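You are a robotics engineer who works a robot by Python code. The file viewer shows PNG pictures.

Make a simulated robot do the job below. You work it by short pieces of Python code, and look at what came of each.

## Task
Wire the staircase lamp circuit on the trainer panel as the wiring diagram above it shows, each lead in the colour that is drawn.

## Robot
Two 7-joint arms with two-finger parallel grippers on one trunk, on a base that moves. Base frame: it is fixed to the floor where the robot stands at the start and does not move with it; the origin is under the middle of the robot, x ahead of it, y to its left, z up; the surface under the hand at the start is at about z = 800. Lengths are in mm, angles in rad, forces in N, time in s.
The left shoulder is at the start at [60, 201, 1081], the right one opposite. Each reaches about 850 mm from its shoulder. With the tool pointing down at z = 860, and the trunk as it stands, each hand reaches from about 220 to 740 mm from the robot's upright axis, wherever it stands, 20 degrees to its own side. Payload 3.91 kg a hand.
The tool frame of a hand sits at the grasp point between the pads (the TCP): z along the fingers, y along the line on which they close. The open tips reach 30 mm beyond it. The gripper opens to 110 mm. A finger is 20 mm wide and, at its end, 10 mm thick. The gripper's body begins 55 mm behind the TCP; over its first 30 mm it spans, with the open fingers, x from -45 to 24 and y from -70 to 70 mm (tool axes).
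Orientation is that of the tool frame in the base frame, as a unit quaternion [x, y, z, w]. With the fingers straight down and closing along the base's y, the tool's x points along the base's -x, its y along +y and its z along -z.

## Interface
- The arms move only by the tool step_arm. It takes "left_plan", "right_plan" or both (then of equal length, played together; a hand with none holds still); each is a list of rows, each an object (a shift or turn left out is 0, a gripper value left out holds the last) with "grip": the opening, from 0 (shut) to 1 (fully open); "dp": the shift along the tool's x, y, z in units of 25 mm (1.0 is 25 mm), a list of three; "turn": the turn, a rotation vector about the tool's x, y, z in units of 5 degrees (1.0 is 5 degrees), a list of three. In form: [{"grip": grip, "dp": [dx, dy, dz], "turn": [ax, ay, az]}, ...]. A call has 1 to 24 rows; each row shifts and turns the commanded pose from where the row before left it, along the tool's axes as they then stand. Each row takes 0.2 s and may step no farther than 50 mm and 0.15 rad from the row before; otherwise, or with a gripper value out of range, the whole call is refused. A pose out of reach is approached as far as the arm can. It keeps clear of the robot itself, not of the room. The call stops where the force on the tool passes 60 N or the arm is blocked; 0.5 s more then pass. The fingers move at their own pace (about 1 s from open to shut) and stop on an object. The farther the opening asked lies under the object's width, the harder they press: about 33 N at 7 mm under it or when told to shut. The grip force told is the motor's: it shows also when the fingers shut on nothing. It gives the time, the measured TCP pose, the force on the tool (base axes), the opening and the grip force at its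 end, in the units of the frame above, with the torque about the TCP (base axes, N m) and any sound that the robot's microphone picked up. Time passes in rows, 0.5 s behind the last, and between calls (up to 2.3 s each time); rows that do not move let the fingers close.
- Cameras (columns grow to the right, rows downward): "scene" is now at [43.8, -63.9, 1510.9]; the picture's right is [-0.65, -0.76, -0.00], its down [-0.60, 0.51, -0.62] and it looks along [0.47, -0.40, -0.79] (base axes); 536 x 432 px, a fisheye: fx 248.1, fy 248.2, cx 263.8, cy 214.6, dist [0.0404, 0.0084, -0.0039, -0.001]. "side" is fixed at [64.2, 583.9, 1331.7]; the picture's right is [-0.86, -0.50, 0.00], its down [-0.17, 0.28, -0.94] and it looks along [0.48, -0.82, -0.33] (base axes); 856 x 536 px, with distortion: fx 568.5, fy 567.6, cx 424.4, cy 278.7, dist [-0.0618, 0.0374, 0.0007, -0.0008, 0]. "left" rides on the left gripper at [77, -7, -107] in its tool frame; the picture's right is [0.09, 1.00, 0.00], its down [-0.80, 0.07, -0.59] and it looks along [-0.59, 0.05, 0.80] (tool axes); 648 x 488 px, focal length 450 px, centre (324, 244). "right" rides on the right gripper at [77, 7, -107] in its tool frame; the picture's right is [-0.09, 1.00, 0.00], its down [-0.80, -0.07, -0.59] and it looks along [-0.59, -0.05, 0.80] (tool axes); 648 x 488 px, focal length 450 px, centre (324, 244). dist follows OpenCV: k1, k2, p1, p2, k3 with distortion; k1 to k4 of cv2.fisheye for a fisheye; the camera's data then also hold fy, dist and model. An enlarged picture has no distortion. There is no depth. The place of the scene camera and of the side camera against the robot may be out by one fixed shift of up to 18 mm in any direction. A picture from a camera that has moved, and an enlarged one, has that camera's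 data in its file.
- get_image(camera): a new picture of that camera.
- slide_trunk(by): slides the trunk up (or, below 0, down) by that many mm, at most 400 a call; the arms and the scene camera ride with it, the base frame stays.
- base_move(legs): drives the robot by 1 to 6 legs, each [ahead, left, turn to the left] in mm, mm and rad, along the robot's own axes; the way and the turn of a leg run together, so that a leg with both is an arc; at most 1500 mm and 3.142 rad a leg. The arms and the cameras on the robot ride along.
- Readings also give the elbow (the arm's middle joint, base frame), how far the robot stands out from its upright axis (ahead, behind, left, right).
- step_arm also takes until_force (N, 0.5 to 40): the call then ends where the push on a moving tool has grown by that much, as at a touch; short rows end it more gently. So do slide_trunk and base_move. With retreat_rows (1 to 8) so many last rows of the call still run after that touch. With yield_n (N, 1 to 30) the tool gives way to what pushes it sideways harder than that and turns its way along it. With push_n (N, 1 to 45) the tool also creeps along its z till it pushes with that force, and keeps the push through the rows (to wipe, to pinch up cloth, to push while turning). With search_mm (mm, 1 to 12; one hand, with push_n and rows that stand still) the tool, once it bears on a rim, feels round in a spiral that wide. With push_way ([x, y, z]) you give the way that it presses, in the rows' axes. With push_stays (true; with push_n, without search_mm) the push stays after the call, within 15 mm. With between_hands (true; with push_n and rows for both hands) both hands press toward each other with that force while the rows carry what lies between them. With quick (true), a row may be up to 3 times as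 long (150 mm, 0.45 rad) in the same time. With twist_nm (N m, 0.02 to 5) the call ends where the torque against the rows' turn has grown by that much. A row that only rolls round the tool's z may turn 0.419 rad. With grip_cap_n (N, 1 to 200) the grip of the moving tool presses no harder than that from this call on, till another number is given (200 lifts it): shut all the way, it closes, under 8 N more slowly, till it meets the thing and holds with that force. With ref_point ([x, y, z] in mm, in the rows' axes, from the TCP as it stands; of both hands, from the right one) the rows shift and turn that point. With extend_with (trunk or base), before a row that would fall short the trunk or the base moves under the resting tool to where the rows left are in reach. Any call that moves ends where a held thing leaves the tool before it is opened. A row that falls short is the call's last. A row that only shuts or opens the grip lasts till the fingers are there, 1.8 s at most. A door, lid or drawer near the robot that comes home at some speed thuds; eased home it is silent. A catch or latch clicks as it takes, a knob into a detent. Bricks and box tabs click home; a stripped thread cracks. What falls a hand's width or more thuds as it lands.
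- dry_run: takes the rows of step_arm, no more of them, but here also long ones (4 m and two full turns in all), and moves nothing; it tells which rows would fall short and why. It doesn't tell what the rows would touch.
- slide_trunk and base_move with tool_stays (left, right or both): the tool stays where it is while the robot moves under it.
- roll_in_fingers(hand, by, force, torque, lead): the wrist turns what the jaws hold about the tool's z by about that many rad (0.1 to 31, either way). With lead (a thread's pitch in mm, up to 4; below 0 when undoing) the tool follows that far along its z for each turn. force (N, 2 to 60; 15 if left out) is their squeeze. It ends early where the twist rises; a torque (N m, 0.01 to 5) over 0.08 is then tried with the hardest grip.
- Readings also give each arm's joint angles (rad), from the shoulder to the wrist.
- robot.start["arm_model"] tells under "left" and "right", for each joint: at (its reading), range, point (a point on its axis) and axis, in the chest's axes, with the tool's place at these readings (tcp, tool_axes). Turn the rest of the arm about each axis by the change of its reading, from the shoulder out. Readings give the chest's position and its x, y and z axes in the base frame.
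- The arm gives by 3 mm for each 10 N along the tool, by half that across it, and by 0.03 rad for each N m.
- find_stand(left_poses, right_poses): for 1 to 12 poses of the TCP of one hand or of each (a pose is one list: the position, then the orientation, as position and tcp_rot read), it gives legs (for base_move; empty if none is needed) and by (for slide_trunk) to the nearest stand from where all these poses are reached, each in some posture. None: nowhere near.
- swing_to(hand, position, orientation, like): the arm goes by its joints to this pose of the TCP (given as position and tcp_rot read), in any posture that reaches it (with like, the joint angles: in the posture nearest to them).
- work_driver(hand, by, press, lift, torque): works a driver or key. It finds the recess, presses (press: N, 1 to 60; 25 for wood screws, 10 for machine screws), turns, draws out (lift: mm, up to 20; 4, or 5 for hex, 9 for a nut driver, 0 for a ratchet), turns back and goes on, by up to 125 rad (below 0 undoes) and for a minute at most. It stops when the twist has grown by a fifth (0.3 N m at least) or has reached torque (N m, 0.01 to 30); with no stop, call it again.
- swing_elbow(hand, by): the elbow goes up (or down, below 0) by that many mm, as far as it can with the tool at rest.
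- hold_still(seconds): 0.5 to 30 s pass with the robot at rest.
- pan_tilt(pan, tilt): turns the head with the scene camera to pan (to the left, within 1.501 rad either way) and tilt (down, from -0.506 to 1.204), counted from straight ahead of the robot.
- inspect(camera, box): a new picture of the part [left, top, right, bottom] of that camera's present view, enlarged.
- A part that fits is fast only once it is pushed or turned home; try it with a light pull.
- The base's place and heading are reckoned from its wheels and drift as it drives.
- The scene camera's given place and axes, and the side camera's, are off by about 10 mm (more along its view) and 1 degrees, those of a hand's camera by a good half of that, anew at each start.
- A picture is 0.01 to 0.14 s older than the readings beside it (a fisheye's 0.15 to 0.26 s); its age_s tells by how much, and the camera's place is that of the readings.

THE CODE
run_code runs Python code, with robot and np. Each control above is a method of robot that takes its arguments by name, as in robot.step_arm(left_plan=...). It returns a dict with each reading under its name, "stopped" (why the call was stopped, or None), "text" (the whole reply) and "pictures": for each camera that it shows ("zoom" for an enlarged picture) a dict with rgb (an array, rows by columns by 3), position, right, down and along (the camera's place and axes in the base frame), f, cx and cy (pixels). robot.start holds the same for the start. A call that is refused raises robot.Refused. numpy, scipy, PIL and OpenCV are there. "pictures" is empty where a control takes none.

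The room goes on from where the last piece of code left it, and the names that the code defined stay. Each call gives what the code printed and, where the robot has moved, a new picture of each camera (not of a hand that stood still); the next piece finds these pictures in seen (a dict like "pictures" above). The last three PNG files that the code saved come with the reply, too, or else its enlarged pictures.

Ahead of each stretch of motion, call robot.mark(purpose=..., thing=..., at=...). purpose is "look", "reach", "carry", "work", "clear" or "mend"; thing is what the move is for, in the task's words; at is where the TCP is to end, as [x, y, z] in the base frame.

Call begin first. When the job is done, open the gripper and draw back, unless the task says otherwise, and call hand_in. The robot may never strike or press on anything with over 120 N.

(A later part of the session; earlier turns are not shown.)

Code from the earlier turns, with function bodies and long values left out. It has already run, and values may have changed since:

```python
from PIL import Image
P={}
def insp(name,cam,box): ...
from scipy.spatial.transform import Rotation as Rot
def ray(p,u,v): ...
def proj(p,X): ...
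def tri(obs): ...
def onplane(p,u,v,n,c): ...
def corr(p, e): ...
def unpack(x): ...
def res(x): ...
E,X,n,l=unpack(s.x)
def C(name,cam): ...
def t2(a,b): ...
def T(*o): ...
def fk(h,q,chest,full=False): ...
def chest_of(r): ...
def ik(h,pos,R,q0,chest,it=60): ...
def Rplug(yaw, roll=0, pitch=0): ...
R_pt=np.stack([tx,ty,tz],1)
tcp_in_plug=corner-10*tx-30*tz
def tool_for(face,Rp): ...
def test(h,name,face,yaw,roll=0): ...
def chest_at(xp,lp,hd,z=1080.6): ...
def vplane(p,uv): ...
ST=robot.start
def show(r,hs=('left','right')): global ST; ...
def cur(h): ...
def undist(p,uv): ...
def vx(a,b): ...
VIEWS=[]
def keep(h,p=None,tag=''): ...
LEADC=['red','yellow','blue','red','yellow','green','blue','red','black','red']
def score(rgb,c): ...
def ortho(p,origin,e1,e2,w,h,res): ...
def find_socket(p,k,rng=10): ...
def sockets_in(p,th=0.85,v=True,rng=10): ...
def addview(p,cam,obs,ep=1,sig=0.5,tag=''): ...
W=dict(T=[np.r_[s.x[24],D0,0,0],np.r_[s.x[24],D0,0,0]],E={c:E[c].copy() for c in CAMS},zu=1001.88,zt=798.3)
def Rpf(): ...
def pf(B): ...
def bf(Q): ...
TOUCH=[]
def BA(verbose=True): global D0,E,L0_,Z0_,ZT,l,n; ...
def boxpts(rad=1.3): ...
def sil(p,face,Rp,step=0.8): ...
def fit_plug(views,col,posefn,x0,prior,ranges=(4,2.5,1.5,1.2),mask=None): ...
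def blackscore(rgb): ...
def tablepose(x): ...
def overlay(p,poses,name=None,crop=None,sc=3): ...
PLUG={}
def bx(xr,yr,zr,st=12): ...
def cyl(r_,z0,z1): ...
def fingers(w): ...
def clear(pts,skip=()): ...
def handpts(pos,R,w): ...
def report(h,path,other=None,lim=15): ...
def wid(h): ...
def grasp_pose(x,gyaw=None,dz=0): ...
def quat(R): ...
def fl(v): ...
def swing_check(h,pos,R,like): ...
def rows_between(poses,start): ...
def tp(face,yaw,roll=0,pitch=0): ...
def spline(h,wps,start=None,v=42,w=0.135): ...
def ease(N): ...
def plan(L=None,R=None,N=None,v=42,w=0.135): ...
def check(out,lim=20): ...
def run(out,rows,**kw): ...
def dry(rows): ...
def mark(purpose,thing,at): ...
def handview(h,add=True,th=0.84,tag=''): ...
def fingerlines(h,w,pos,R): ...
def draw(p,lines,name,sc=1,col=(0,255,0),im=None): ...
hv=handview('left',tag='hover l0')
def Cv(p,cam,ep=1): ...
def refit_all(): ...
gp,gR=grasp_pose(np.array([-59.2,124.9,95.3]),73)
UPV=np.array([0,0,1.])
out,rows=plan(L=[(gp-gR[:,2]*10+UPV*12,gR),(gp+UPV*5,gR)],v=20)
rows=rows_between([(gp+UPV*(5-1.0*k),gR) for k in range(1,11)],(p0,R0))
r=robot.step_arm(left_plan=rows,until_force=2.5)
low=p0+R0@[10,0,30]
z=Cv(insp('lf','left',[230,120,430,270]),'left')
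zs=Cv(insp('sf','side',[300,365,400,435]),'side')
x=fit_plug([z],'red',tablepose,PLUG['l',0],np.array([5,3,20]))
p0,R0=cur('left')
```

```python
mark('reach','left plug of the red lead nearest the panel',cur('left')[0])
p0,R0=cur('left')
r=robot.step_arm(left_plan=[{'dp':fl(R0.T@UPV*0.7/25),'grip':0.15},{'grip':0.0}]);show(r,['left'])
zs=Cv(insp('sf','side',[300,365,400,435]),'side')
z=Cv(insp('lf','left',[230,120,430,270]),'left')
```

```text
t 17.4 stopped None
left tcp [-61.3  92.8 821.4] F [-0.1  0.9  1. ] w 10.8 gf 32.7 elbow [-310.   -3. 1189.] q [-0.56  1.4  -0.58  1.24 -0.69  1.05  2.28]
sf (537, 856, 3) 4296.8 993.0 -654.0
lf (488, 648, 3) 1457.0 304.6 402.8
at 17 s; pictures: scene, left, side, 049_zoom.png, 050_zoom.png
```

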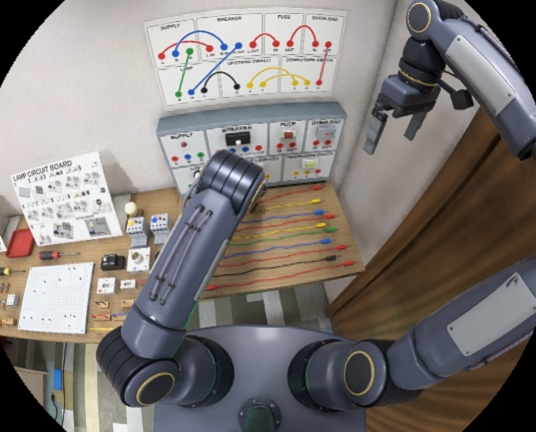

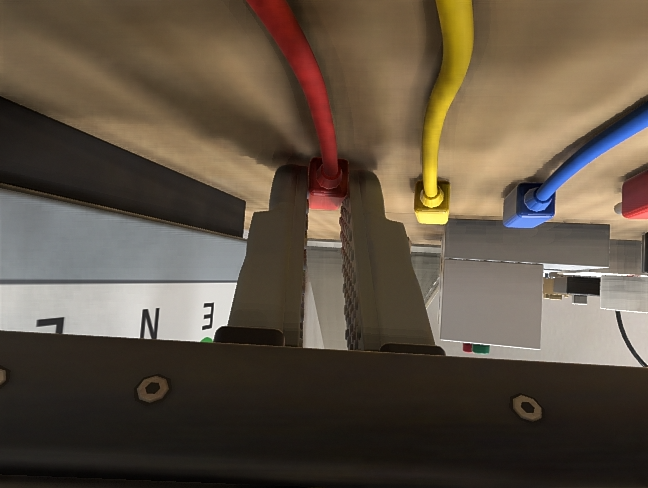

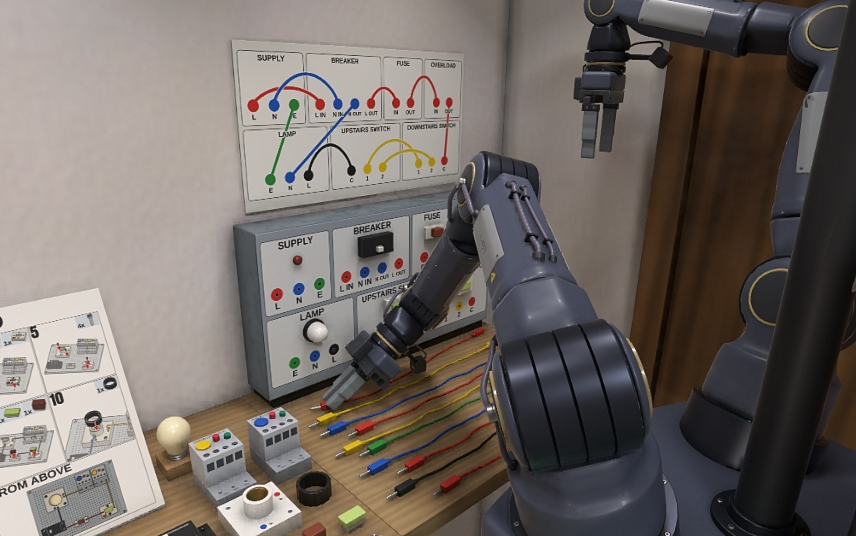

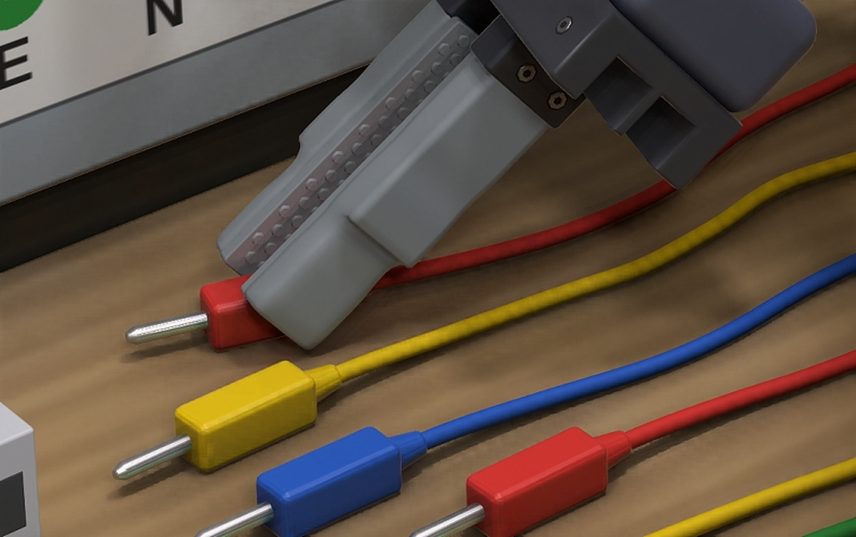

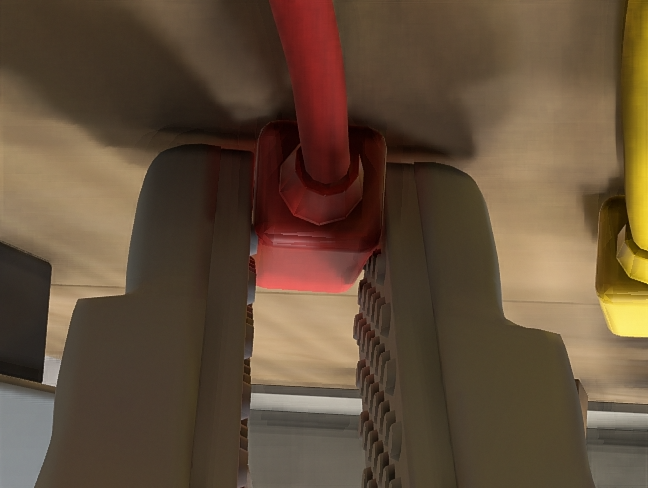

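```python
HOLD={}
def set_hold(h,x):
    # plug lies flat on the bench, lined up with the pads; x = its place before closing
    p0,R0=cur(h);f,Rp=tablepose(x);c=f-18*Rp[:,0]
    y=R0[:,1]*np.array([1,1,0]);y/=np.linalg.norm(y);xx=np.cross(y,UPV);Rg=np.stack([xx,y,UPV],1)
    face=c+18*xx;ft=R0.T@(face-p0);ft[1]=0
    Rt=R0.T@Rg;a=np.arctan2(Rt[2,0],Rt[0,0])
    Rt=np.stack([[np.cos(a),0,np.sin(a)],[0,1,0],np.cross([np.cos(a),0,np.sin(a)],[0,1,0])],1)
    HOLD[h]=(ft,Rt);print(h,'hold',ft,np.degrees(a).round(2),'nominal',-R_pt.T@tcp_in_plug,np.degrees(np.arctan2(R_pt.T[2,0],R_pt.T[0,0])))
def held(h):
    p0,R0=cur(h);ft,Rt=HOLD[h];return p0+R0@ft,R0@Rt
def tph(h,face,yaw,roll=0,pitch=0):
    ft,Rt=HOLD[h];R=Rplug(yaw,roll,pitch)@Rt.T;return bf(face)-R@ft,R
set_hold('left',np.array([-58.5,124.3,95.3]))
REF={'left':z}
def go(L=None,R=None,minclear=3,ignore=('table',),N=None,v=42,w=0.135,**kw):
    from scipy.spatial import cKDTree
    out,rows=plan(L,R,N,v,w);check(out,15)
    for h in out:
        o='left' if h=='right' else 'right'
        for i,ps in enumerate(out[h]):
            pts=handpts(*ps);c=clear(pts)
            po=out[o][i] if o in out else cur(o)+(wid(o),)
            c['other']=float(cKDTree(handpts(*po)).query(pts)[0].min())-15
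            bad={k:round(v_,1) for k,v_ in c.items() if v_<(minclear if k not in ignore else -1.5)}
            if bad: raise RuntimeError(f'not moved: {h} row {i} {bad}')
    return run(out,rows,**kw)
w1=tph('left',(-66,115,840),72);w2=tph('left',(-170,30,950),62);w3=tph('left',(-238,22,1000),55)
mark('carry','red lead nearest the panel',w3[0])
r=go(L=[w1,w2,w3],v=28)
insp('a','right',[230,90,480,260]);
```

```text
left hold [-4.08  0.   38.75] 130.11 nominal [-4.37  0.   40.13] 130.0
left clearances {'table': (13.7, 0)}
t 20.4 stopped None
left tcp [-258.9   -5.6 1020.5] F [ 0.2 -0.3 -0.4] w 10.8 gf 32.7 elbow [-502.   38. 1368.] q [-1.21  0.83 -0.51  1.83 -0.72  1.25  2.31]
left rows 13 miss [-2.4 -1.2 -1.3] [-0.22 -0.08  0.1 ]
a (488, 648, 3) 1165.6 243.6 422.8
at 21 s; pictures: scene, left, side, 053_zoom.png
```

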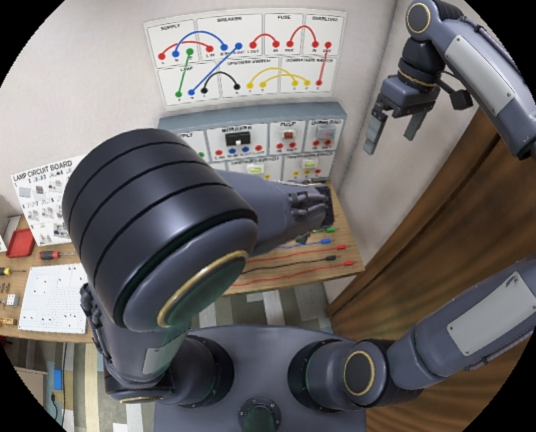

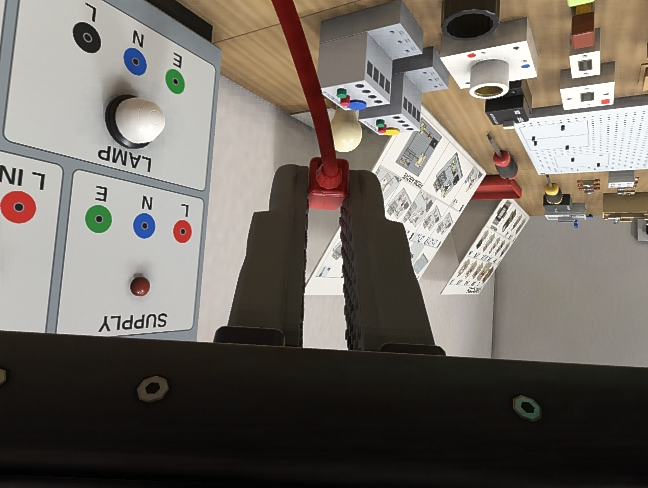

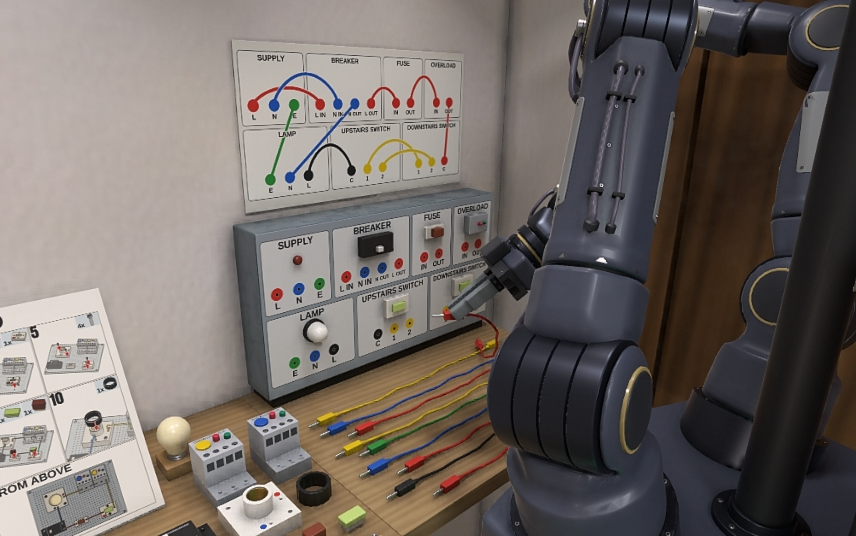

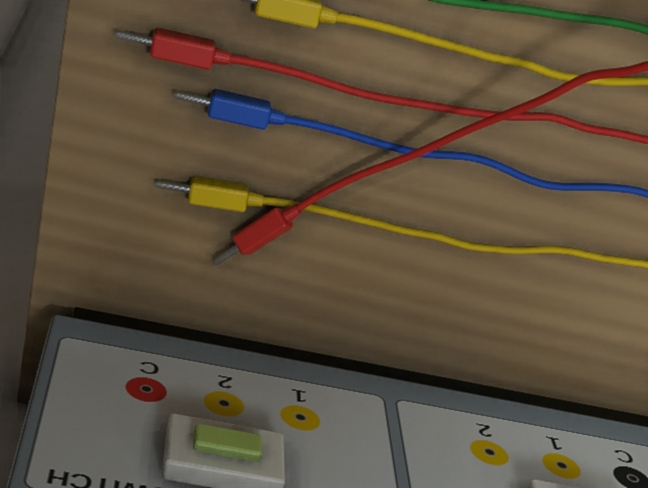

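```python
hv=handview('left',tag='drag');BA()
a_=Cv(insp('a','right',[270,140,360,210]),'right');b_=Cv(insp('b','side',[450,320,520,365]),'side')
f6=lambda x:(bf([x[0],x[1],x[3]]),Rplug(x[2],x[5],x[4]))
f0=pf(onplane(Cv(P['a'],'right'),*proj(Cv(P['a'],'right'),bf([-52,-283,ZT])),[0,0,1],806))
x,cnt,md,gr=fit_plug([a_,b_],'red',f6,np.array([-52,-283,-48,ZT,0,0]),np.array([9,9,20,3,10,10]),ranges=(6,5,4,2.5,1.5,1.2));print(x,cnt,md)
overlay(a_,[f6(x)],'o1.png',sc=1);overlay(b_,[f6(x)],'o2.png',sc=1)
insp('c','side',[420,290,510,350]);
```

```text
SN [ 0.2 -0.9] 0.91; SE [ 0.1 -0.9] 0.93; BLI [-0.  -0.9] 0.88; LE [ 0.4 -1.2] 0.93; LN [ 0.4 -1.2] 0.89; LL [ 0.4 -1.2] 0.92; 
rms 0.36 yaw -16.88 T [675.31  -7.12   6.25] sd 0.18 [1.21 1.91 0.7 ] zu,zt [1000.29  799.7 ] max px [0.1 0.9 0.1 0.2 1.5 1.4 0.3 0.6 0.7 0.6 0.2 0.2 0.2 0.6 0.7 0.3 0.2]
side [ 3.69 -2.3  11.87] [ 0.17  0.43 -0.74]
scene [ 3.12 -8.82 19.42] [-0.8   0.6   0.07]
left [ 0.08 -0.07  4.16] [0.05 0.07 0.05]
right [-1.4   0.33 -4.37] [-0.24 -0.11 -0.41]
a (488, 648, 3) 3135.0 386.7 725.0
b (537, 856, 3) 6738.3 -292.7 -490.9
[ -54.68 -265.43  -39.61  804.41    4.45    8.43] [86, 46] 0.11859389960452969
c (537, 856, 3) 5060.9 65.3 -100.9
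at 21 s; pictures: o1.png, o2.png
```

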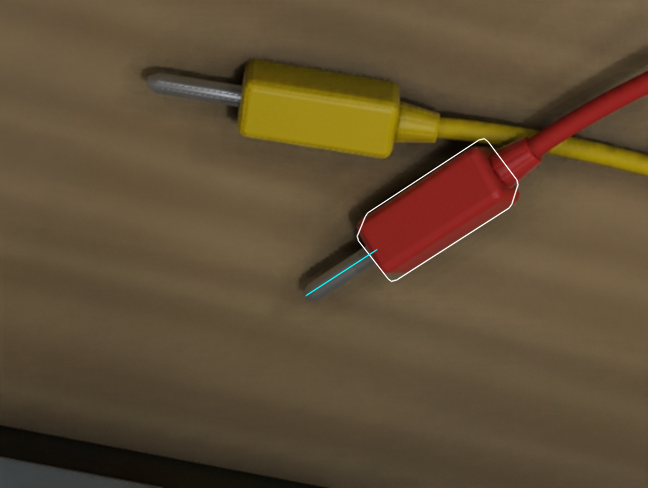

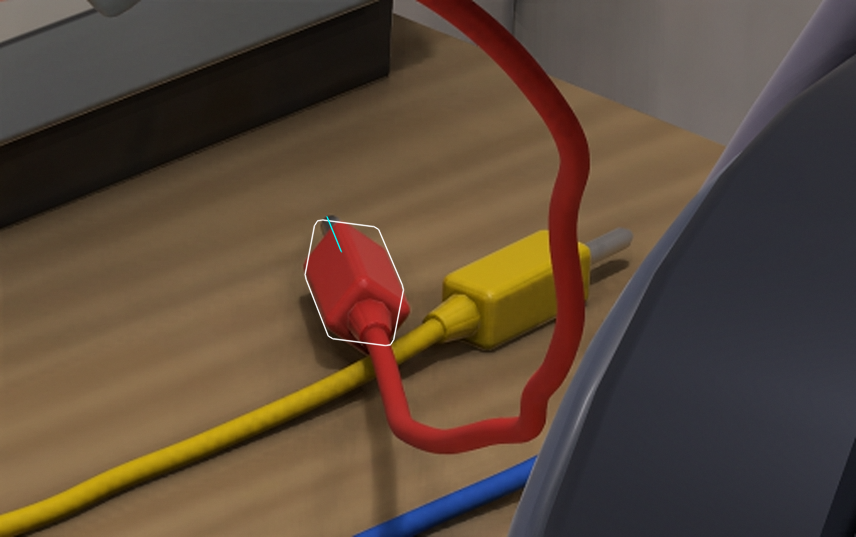

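```python
w1=tph('left',(-190,35,895),45);w2=tph('left',(-120,75,838),25)
mark('carry','red lead nearest the panel',w2[0])
r=go(L=[w1,w2],v=28)
insp('a','right',[230,70,560,260]);insp('b','side',[370,300,510,420]);
```

```text
left clearances {}
t 23.1 stopped None
left tcp [-146.    61.7  859.9] F [-0.1 -0.2  0.1] w 10.8 gf 33.1 elbow [-412.  -29. 1282.] q [-0.93  1.19 -0.68  2.03 -1.8   0.48  2.95]
left rows 10 miss [3.3 0.4 0. ] [ 0.13  0.16 -0.08]
a (488, 648, 3) 883.0 184.6 399.1
b (537, 856, 3) 2525.0 357.8 -95.0
at 23 s; pictures: scene, left, side, 060_zoom.png, 061_zoom.png
```

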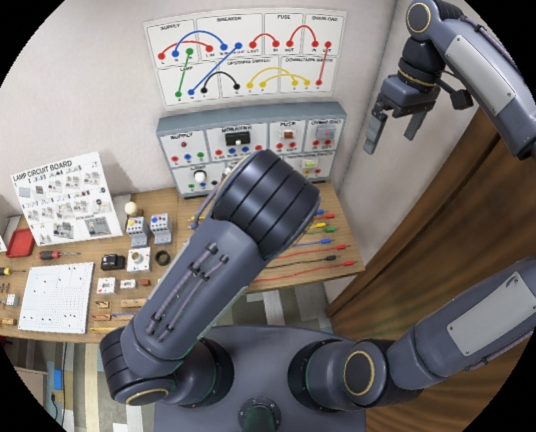

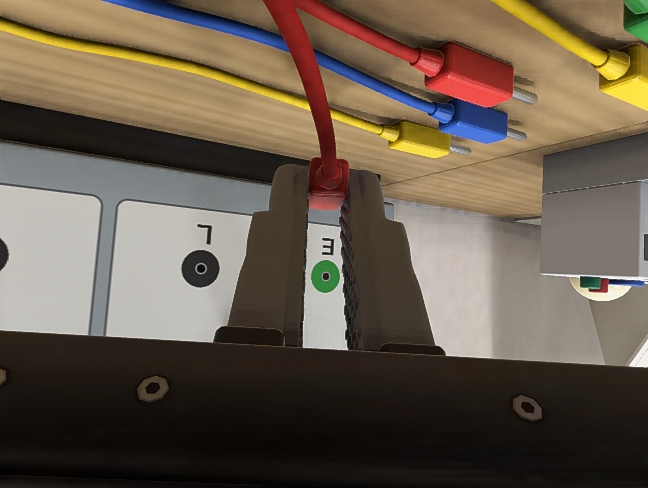

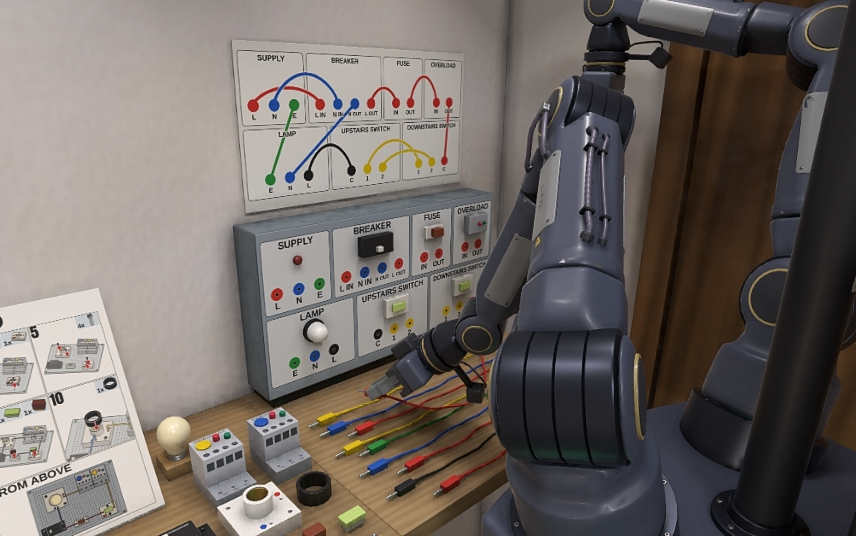

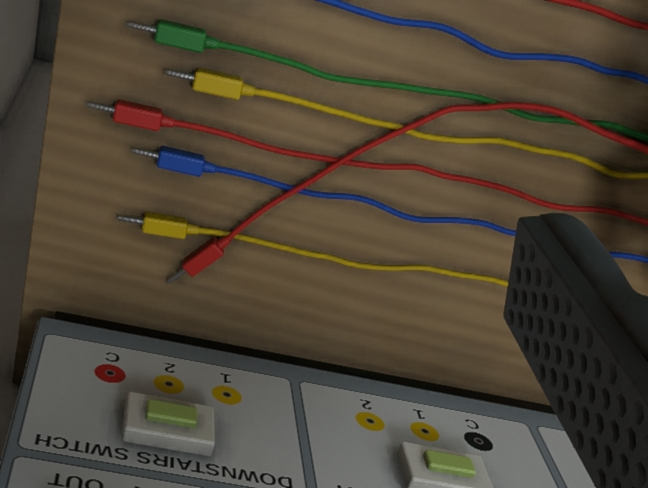

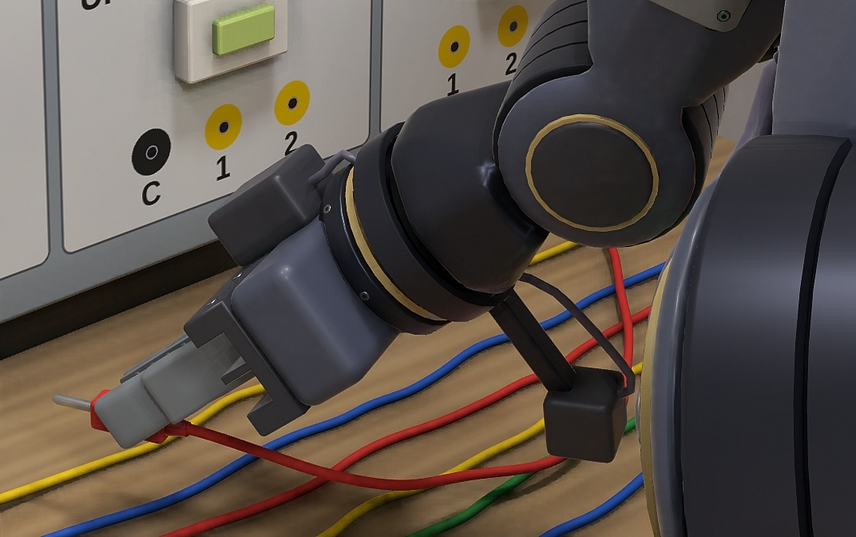

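```python
hv=handview('left',tag='wait');BA()
a_=Cv(insp('a','right',[270,140,360,210]),'right')
for roll in (0,-25,25,44):
    x,cnt,md,gr=fit_plug([a_],'red',f6,np.array([-54,-267,-44,ZT,0,roll]),np.array([9,9,20,1,3,20]),ranges=(4,2.5,1.5,1.2));print(x,cnt,md)
xy=fit_plug([a_],'yellow',tablepose,PLUG['r',1],np.array([5,5,20]));print(xy)
img,A,B=ortho(a_,bf([-65,-270,ZT]),-l,-n,110,80,0.15);Image.fromarray(img).save('o1.png')
```

```text
LE [-0.1  1.3] 0.93; LL [-0.2  1.3] 0.92; 
rms 0.37 yaw -16.87 T [674.68  -6.77   6.23] sd 0.17 [1.   1.87 0.68] zu,zt [1000.12  799.73] max px [0.1 0.9 0.2 0.2 1.5 1.4 0.3 0.6 0.6 0.6 0.2 0.2 0.2 0.6 0.7 0.3 0.2 0.2]
side [ 3.95 -1.78 12.41] [ 0.17  0.42 -0.74]
scene [ 2.89 -8.19 19.92] [-0.79  0.6   0.06]
left [ 0.64 -0.41  4.54] [0.07 0.06 0.05]
right [-0.84 -0.1  -3.96] [-0.24 -0.1  -0.42]
a (488, 648, 3) 3135.0 386.7 725.0
[ -50.29 -260.21  -35.83  799.6     6.21    1.92] [92] 0.023968576319989502
[ -50.28 -260.2   -35.93  799.61    5.9     1.6 ] [90] 0.02804274358436866
[ -50.83 -260.39  -38.47  799.62    0.75   51.21] [20] 0.08298613192875139
[ -50.13 -260.31  -37.26  799.64    2.7    92.92] [80] 0.02807403951018159
(array([ -78.75, -297.15,  -87.43]), [90], 0.0322666306111313, np.float64(-0.29371434647988637))
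at 23 s; pictures: o1.png
```

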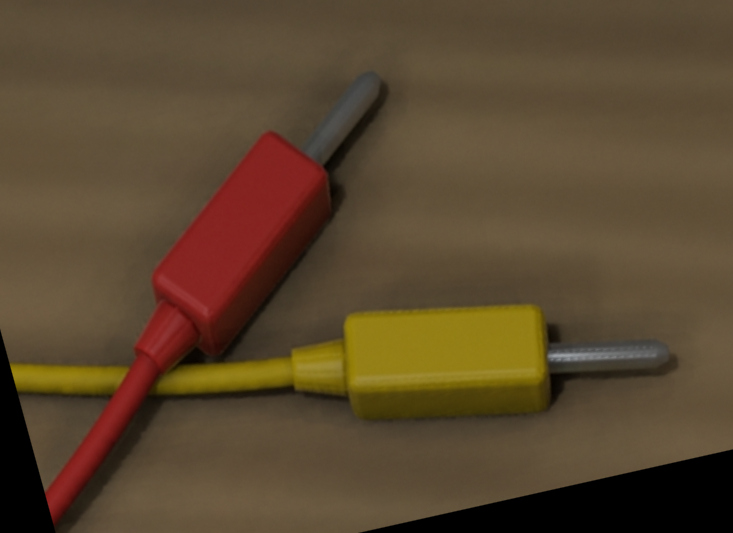

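```python
wp,wR=tp((-115,-272,890),-8)
q1=swing_check('right',wp,wR,[-0.15,0.96,-0.28,1.8,0.1,-0.45,0.0])
print(pf(fk('right',q1,chest_of(ST),True)[2][3]))
```

```text
q1 [-0.34  0.75 -0.4   2.07  0.1  -0.5  -0.15] 1.9747768248613985e-06 elbow l range -332.98229244145017 -251.5427863425678
[[-267.0, -302.0, 1244.0], [-194.0, -262.0, 1153.0], [-149.0, -228.0, 1069.0], [-127.0, -213.0, 996.0], [-127.0, -227.0, 940.0], [-148.0, -267.0, 912.0]]
right clearances {}
[-420.8  -251.54 1333.38]
at 23 s; pictures: none, as the robot has not moved
```

```python
xr=np.array([-50.2,-260.2,-36.3])
mark('reach','right plug of the red lead',grasp_pose(xr)[0])
r=robot.swing_to(hand='right',position=fl(wp),orientation=quat(wR),like=fl(q1));show(r)
hv=handview('right',tag='r way in',th=0.8);BA()
```

```text
t 27.3 stopped None
left tcp [-145.5   61.5  860.3] F [ 0.5 -0.6 -0.6] w 10.8 gf 33.6 elbow [-412.  -30. 1282.] q [-0.93  1.19 -0.69  2.03 -1.79  0.48  2.95]
right tcp [-148.6 -267.6  912.9] F [-0.3  0.4 -0.3] w 110.1 gf 0.1 elbow [-423. -252. 1332.] q [-0.35  0.75 -0.4   2.07  0.11 -0.49 -0.16]
D1 [ 2.4 -1.6] 0.83; D2 [ 2.1 -1.6] 0.83; DC [ 1.6 -1.7] 0.87; 
rms 0.37 yaw -16.79 T [674.54  -6.26   6.06] sd 0.14 [0.84 1.62 0.63] zu,zt [999.98 799.88] max px [0.1 0.9 0.1 0.2 1.6 1.4 0.5 0.5 0.6 0.6 0.2 0.2 0.2 0.6 0.7 0.3 0.1 0.2 0.2]
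side [ 4.81 -1.17 13.02] [ 0.18  0.31 -0.76]
scene [ 2.66 -8.44 21.19] [-0.82  0.51 -0.02]
left [ 1.14 -0.65  5.48] [ 0.05  0.12 -0.01]
right [-1.03  1.23 -1.7 ] [-0.16  0.05 -0.48]
at 27 s; pictures: scene, right, side
```

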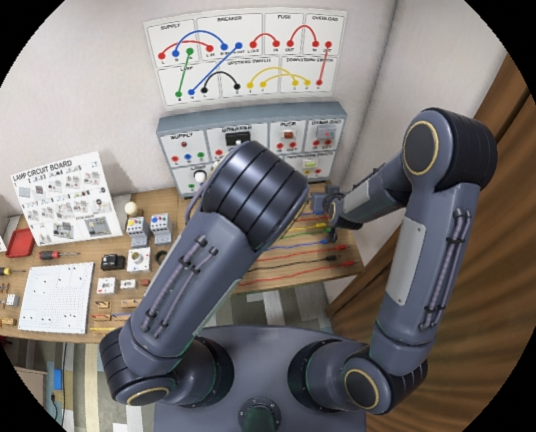

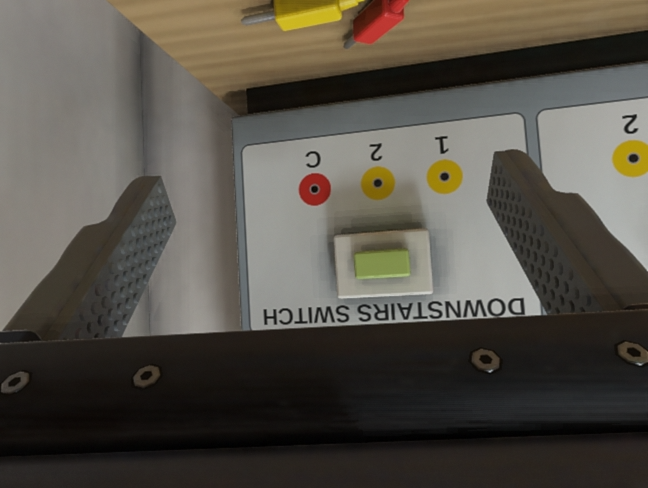

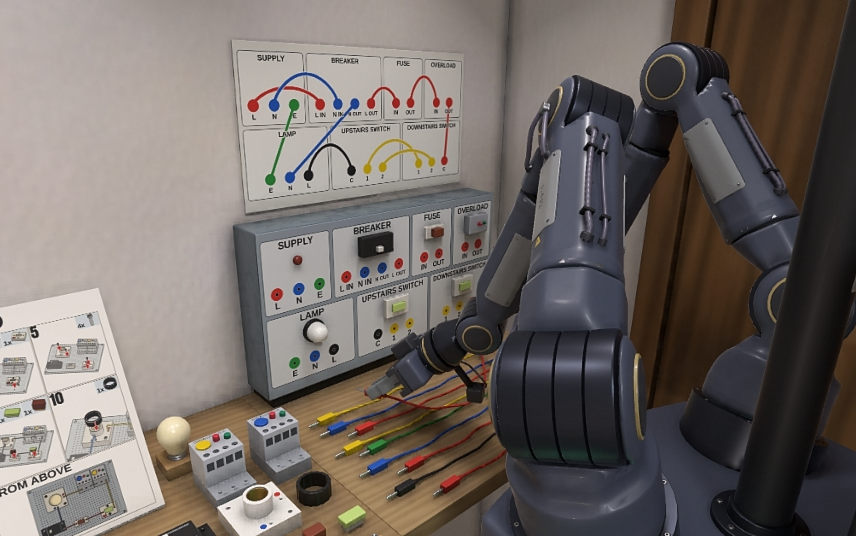

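```python
a_=Cv(P['a'],'right')
x,cnt,md,gr=fit_plug([a_,Cv(hv,'right')],'red',f6,np.array([-50.2,-260.2,-36,ZT,3,0]),np.array([9,9,20,1,5,5]));print(x,cnt,md)
xr=x[:3].copy();gp,gR=grasp_pose(xr)
r=go(R=[(gp-gR[:,2]*30+UPV*14,gR,20)],v=25,N=8)
z=Cv(insp('rf','right',[230,60,430,210]),'right')
x,cnt,md,gr=fit_plug([a_,z],'red',f6,x,np.array([9,9,20,1,5,5]));print(x,cnt,md)
x2,cnt,md,gr=fit_plug([z],'red',f6,x,np.array([2,2,20,1,5,5]));print(x2,cnt,md)
gp,gR=grasp_pose(x2[:3])
draw(z,fingerlines('right',wid('right'),*cur('right'))+fingerlines('right',20,gp,gR),'o1.png',im=overlay(z,[f6(x2)],sc=1));
```

```text
[ -49.01 -260.62  -38.63  798.97    1.18   -2.59] [90, 75] 0.08663437729675988
right clearances {'other': (0.9, 7)}
t 30.1 stopped None
right tcp [ -93.3 -224.8  856.8] F [-0.3 -1.8  0.3] w 20.3 gf 0.0 elbow [-361. -135. 1265.] q [-0.59  1.15 -0.42  1.69  1.33 -0.6  -0.59]
right rows 8 miss [-0.1  0.6  1.2] [-0.03 -0.05  0.2 ]
rf (488, 648, 3) 1457.0 304.6 597.2
[ -49.94 -260.28  -36.67  800.32    4.03    0.36] [91, 17] 0.03165955951137517
[ -51.01 -263.87  -37.76  799.95    3.68   -2.85] [66] 0.16004043448839803
at 30 s; pictures: scene, right, side, o1.png
```

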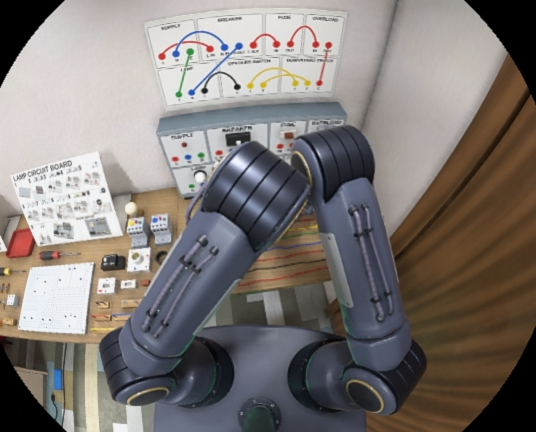

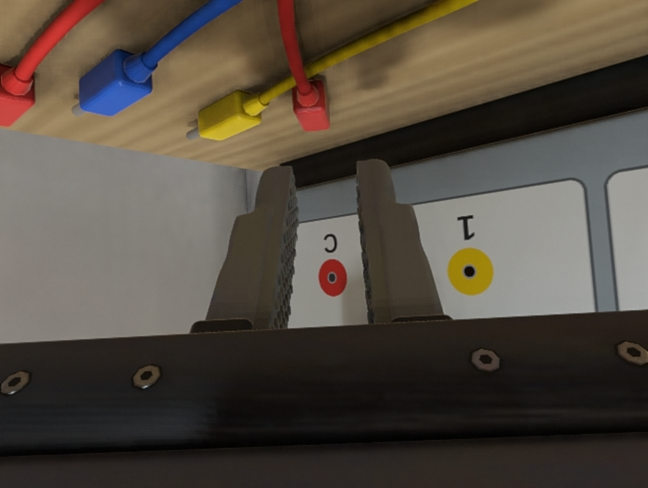

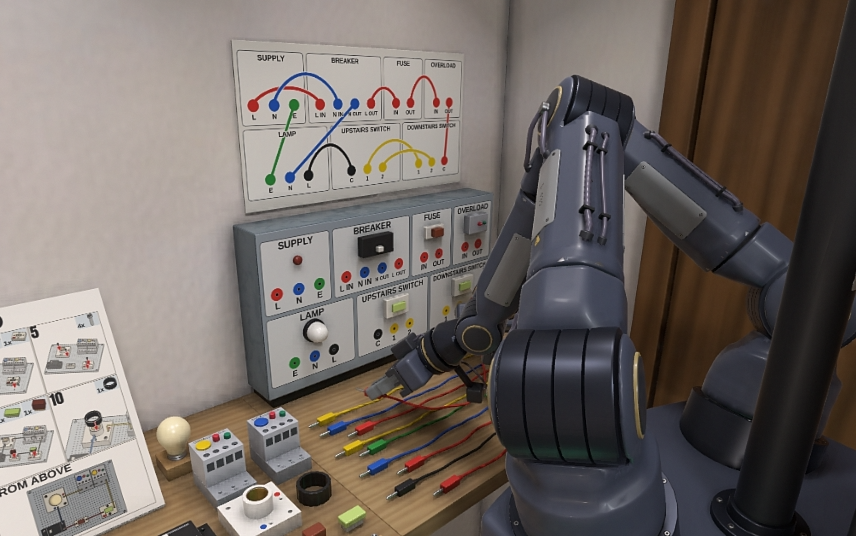

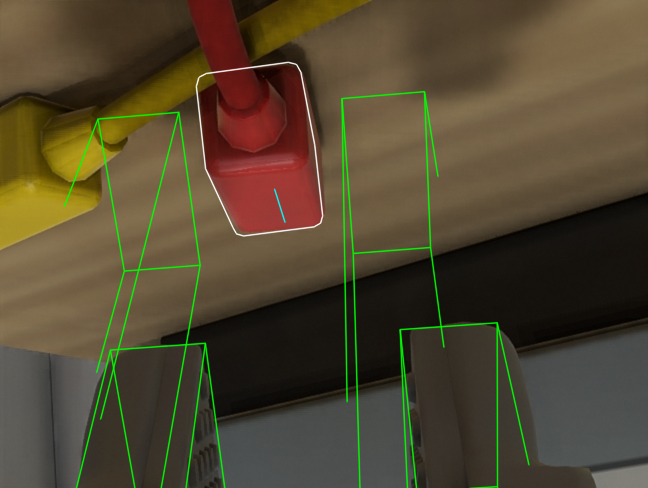

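```python
hv2=handview('right',tag='r hover',th=0.8);BA()
z=Cv(P['rf'],'right');a_=Cv(P['a'],'right')
xa,cnt,md,gr=fit_plug([a_],'red',f6,x,np.array([9,9,20,.5,3,3]));print(xa,cnt,md)
x2,cnt,md,gr=fit_plug([z],'red',f6,x2,np.array([2,2,20,.5,5,5]));print(x2,cnt,md)
x3,cnt,md,gr=fit_plug([Cv(hv,'right')],'red',f6,x2,np.array([2,2,20,.5,5,5]));print(x3,cnt,md)
gp,gR=grasp_pose(x2[:3])
draw(z,fingerlines('right',wid('right'),*cur('right'))+fingerlines('right',20,gp,gR),'o1.png',im=overlay(z,[f6(x2)],sc=1));
out,rows=plan(R=[(gp-gR[:,2]*6+UPV*10,gR),(gp+UPV*4,gR)],v=20);dry(rows)
r=robot.hold_still(seconds=0.5);show(r)
```

```text
D1 [-0.9  0.4] 0.85; DC [-1.4  0.4] 0.86; 
rms 0.37 yaw -16.82 T [674.12  -5.66   5.98] sd 0.13 [0.68 1.34 0.62] zu,zt [999.91 799.95] max px [0.1 0.9 0.1 0.2 1.6 1.4 0.4 0.6 0.6 0.6 0.2 0.2 0.2 0.6 0.7 0.3 0.1 0.2 0.1 0.1]
side [ 4.71 -1.05 13.19] [ 0.17  0.33 -0.76]
scene [ 2.35 -8.19 21.45] [-0.83  0.52 -0.01]
left [ 1.44 -0.63  5.68] [0.08 0.12 0.  ]
right [-0.26  0.87 -1.57] [-0.16  0.03 -0.46]
[ -50.08 -259.95  -35.64  800.29    6.57    0.99] [91] 0.022154102424733788
[ -50.29 -263.38  -37.88  799.84    3.86   -3.13] [66] 0.13842055032887549
[ -50.23 -260.53  -38.02  799.8     2.97    1.24] [81] 0.03951183405042458
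every row is in reach 4
t 30.6 stopped None
left tcp [-144.8   60.3  860.5] F [-0.2  0.6  0.3] w 10.8 gf 33.1 elbow [-407.  -31. 1281.] q [-0.93  1.19 -0.68  2.03 -1.8   0.48  2.96]
right tcp [ -92.7 -224.9  856.7] F [ 0.4 -0.6 -0.3] w 20.3 gf 0.1 elbow [-360. -136. 1265.] q [-0.59  1.15 -0.42  1.69  1.33 -0.6  -0.59]
at 31 s; pictures: scene, side, o1.png
```

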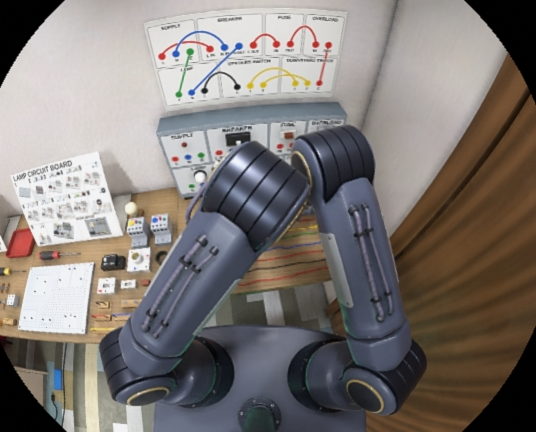

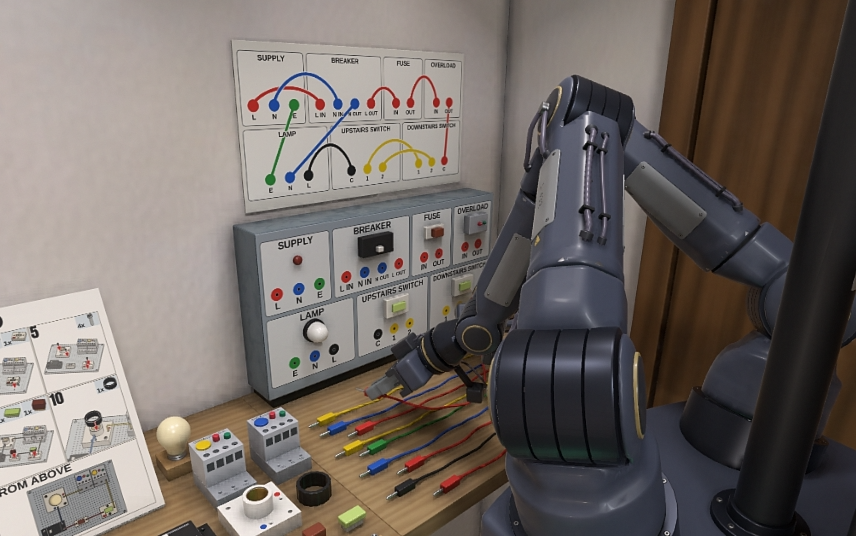

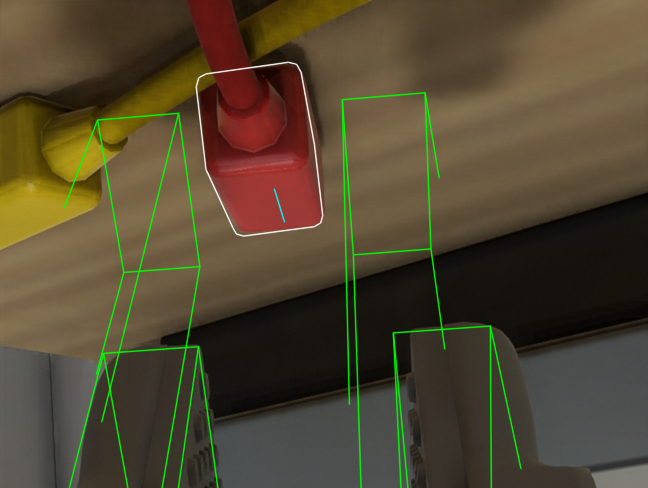

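```python
zr=insp('rfing','right',[180,140,470,345]);zl=insp('lfing','left',[190,145,480,362])
def brighten(p,name,g=0.55):
    Image.fromarray((255*(p['rgb']/255.)**g).astype(np.uint8)).resize((1296,976),Image.BICUBIC).save(name)
brighten(zr,'o1.png');brighten(zl,'o2.png')
```

```text
rfing (488, 648, 3) 1004.8 321.8 247.4
lfing (488, 648, 3) 1004.8 299.4 222.8
at 31 s; pictures: o1.png, o2.png
```

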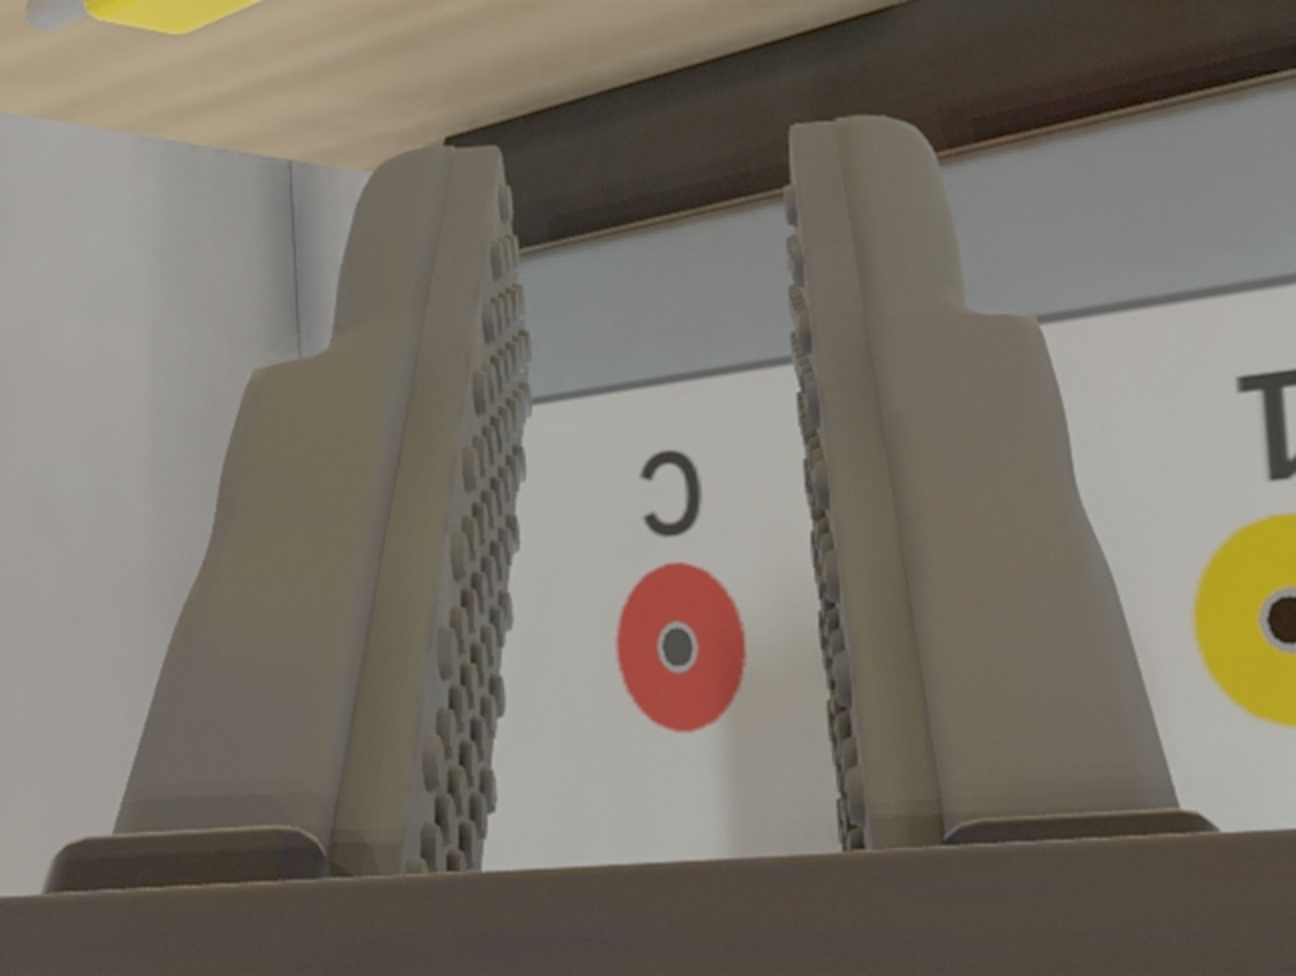

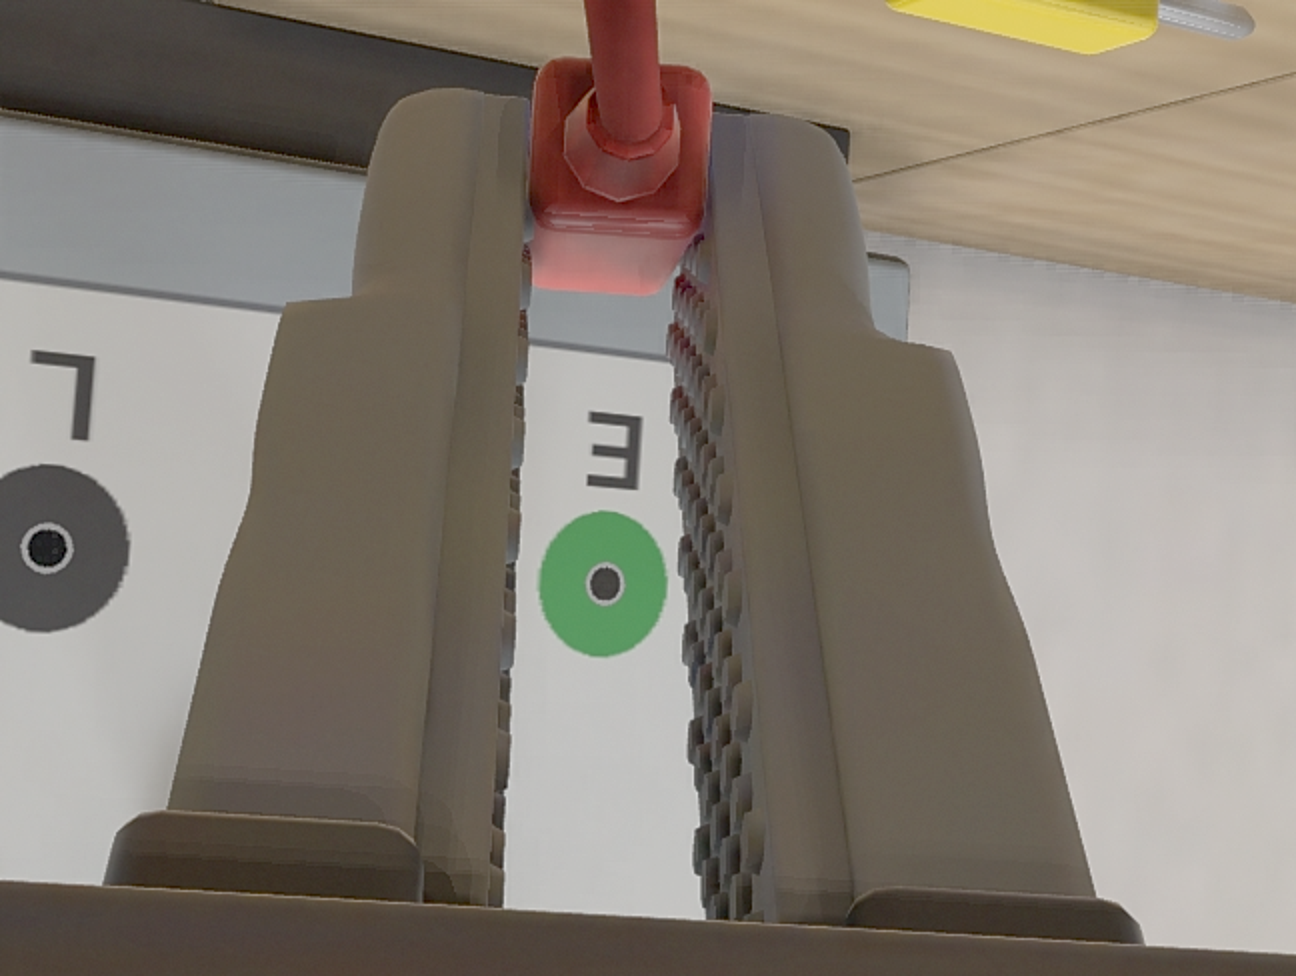

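```python
def camtool(p,pos,R):
    Rc=np.stack([p['right'],p['down'],p['along']],1);return R.T@(p['position']-pos),np.degrees(Rot.from_matrix(R.T@Rc).as_euler('xyz'))
for h in('left','right'):
    s0=robot.start;print(h,*camtool(s0['pictures'][h],np.array(s0[h+'_position']),Rot.from_quat(s0[h+'_tcp_rot']).as_matrix()))
    for v in VIEWS:
        if v['h']==h: print(h,*camtool(v['p'],v['pos'],v['R']))
    for k in range(2):
        g=robot.get_image(camera=h);print(h,*camtool(g['pictures'][h],*cur(h)),g['pictures'][h]['position'])
print(*camtool(P['rfing'],*cur('right')),*camtool(P['rf'],*cur('right')),P['rf']['position'],ST['right_position'])
ims=[]
for h,im in(('left',VIEWS[0]['p']['rgb']),('right',hv['rgb'])):
    row=np.hstack([im[140:240,40:200],im[140:240,470:630]]);ims.append(row)
Image.fromarray((255*(np.vstack(ims)/255.)**.6).astype(np.uint8)).resize((1280,800),Image.BICUBIC).save('o1.png')
```

```text
left [  75.8    -9.21 -104.58] [-36.52   0.06  84.92]
left [  77.18   -7.42 -108.05] [-36.5    0.01  84.79]
left [  76.6    -7.31 -105.98] [-36.55  -0.01  84.96] [ 394.4 -126.3  876.4]
left [  76.6    -7.31 -105.98] [-36.55  -0.01  84.96] [ 394.4 -126.3  876.4]
right [  76.5     5.61 -105.49] [-36.39  -0.04  95.04]
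right [  77.17    6.59 -107.31] [-36.5   -0.14  95.  ]
right [  78.02    7.7  -105.56] [-36.44  -0.13  95.07] [ 421.2 -277.1  870.6]
right [  78.02    7.7  -105.56] [-36.44  -0.13  95.07] [ 421.2 -277.1  870.6]
[  78.02    7.7  -105.56] [-36.44  -0.13  95.07] [  77.94    7.7  -105.63] [-36.46  -0.17  95.12] [ 421.2 -277.1  870.7] [489.8, -389.0, 862.7]
at 31 s; pictures: o1.png
```

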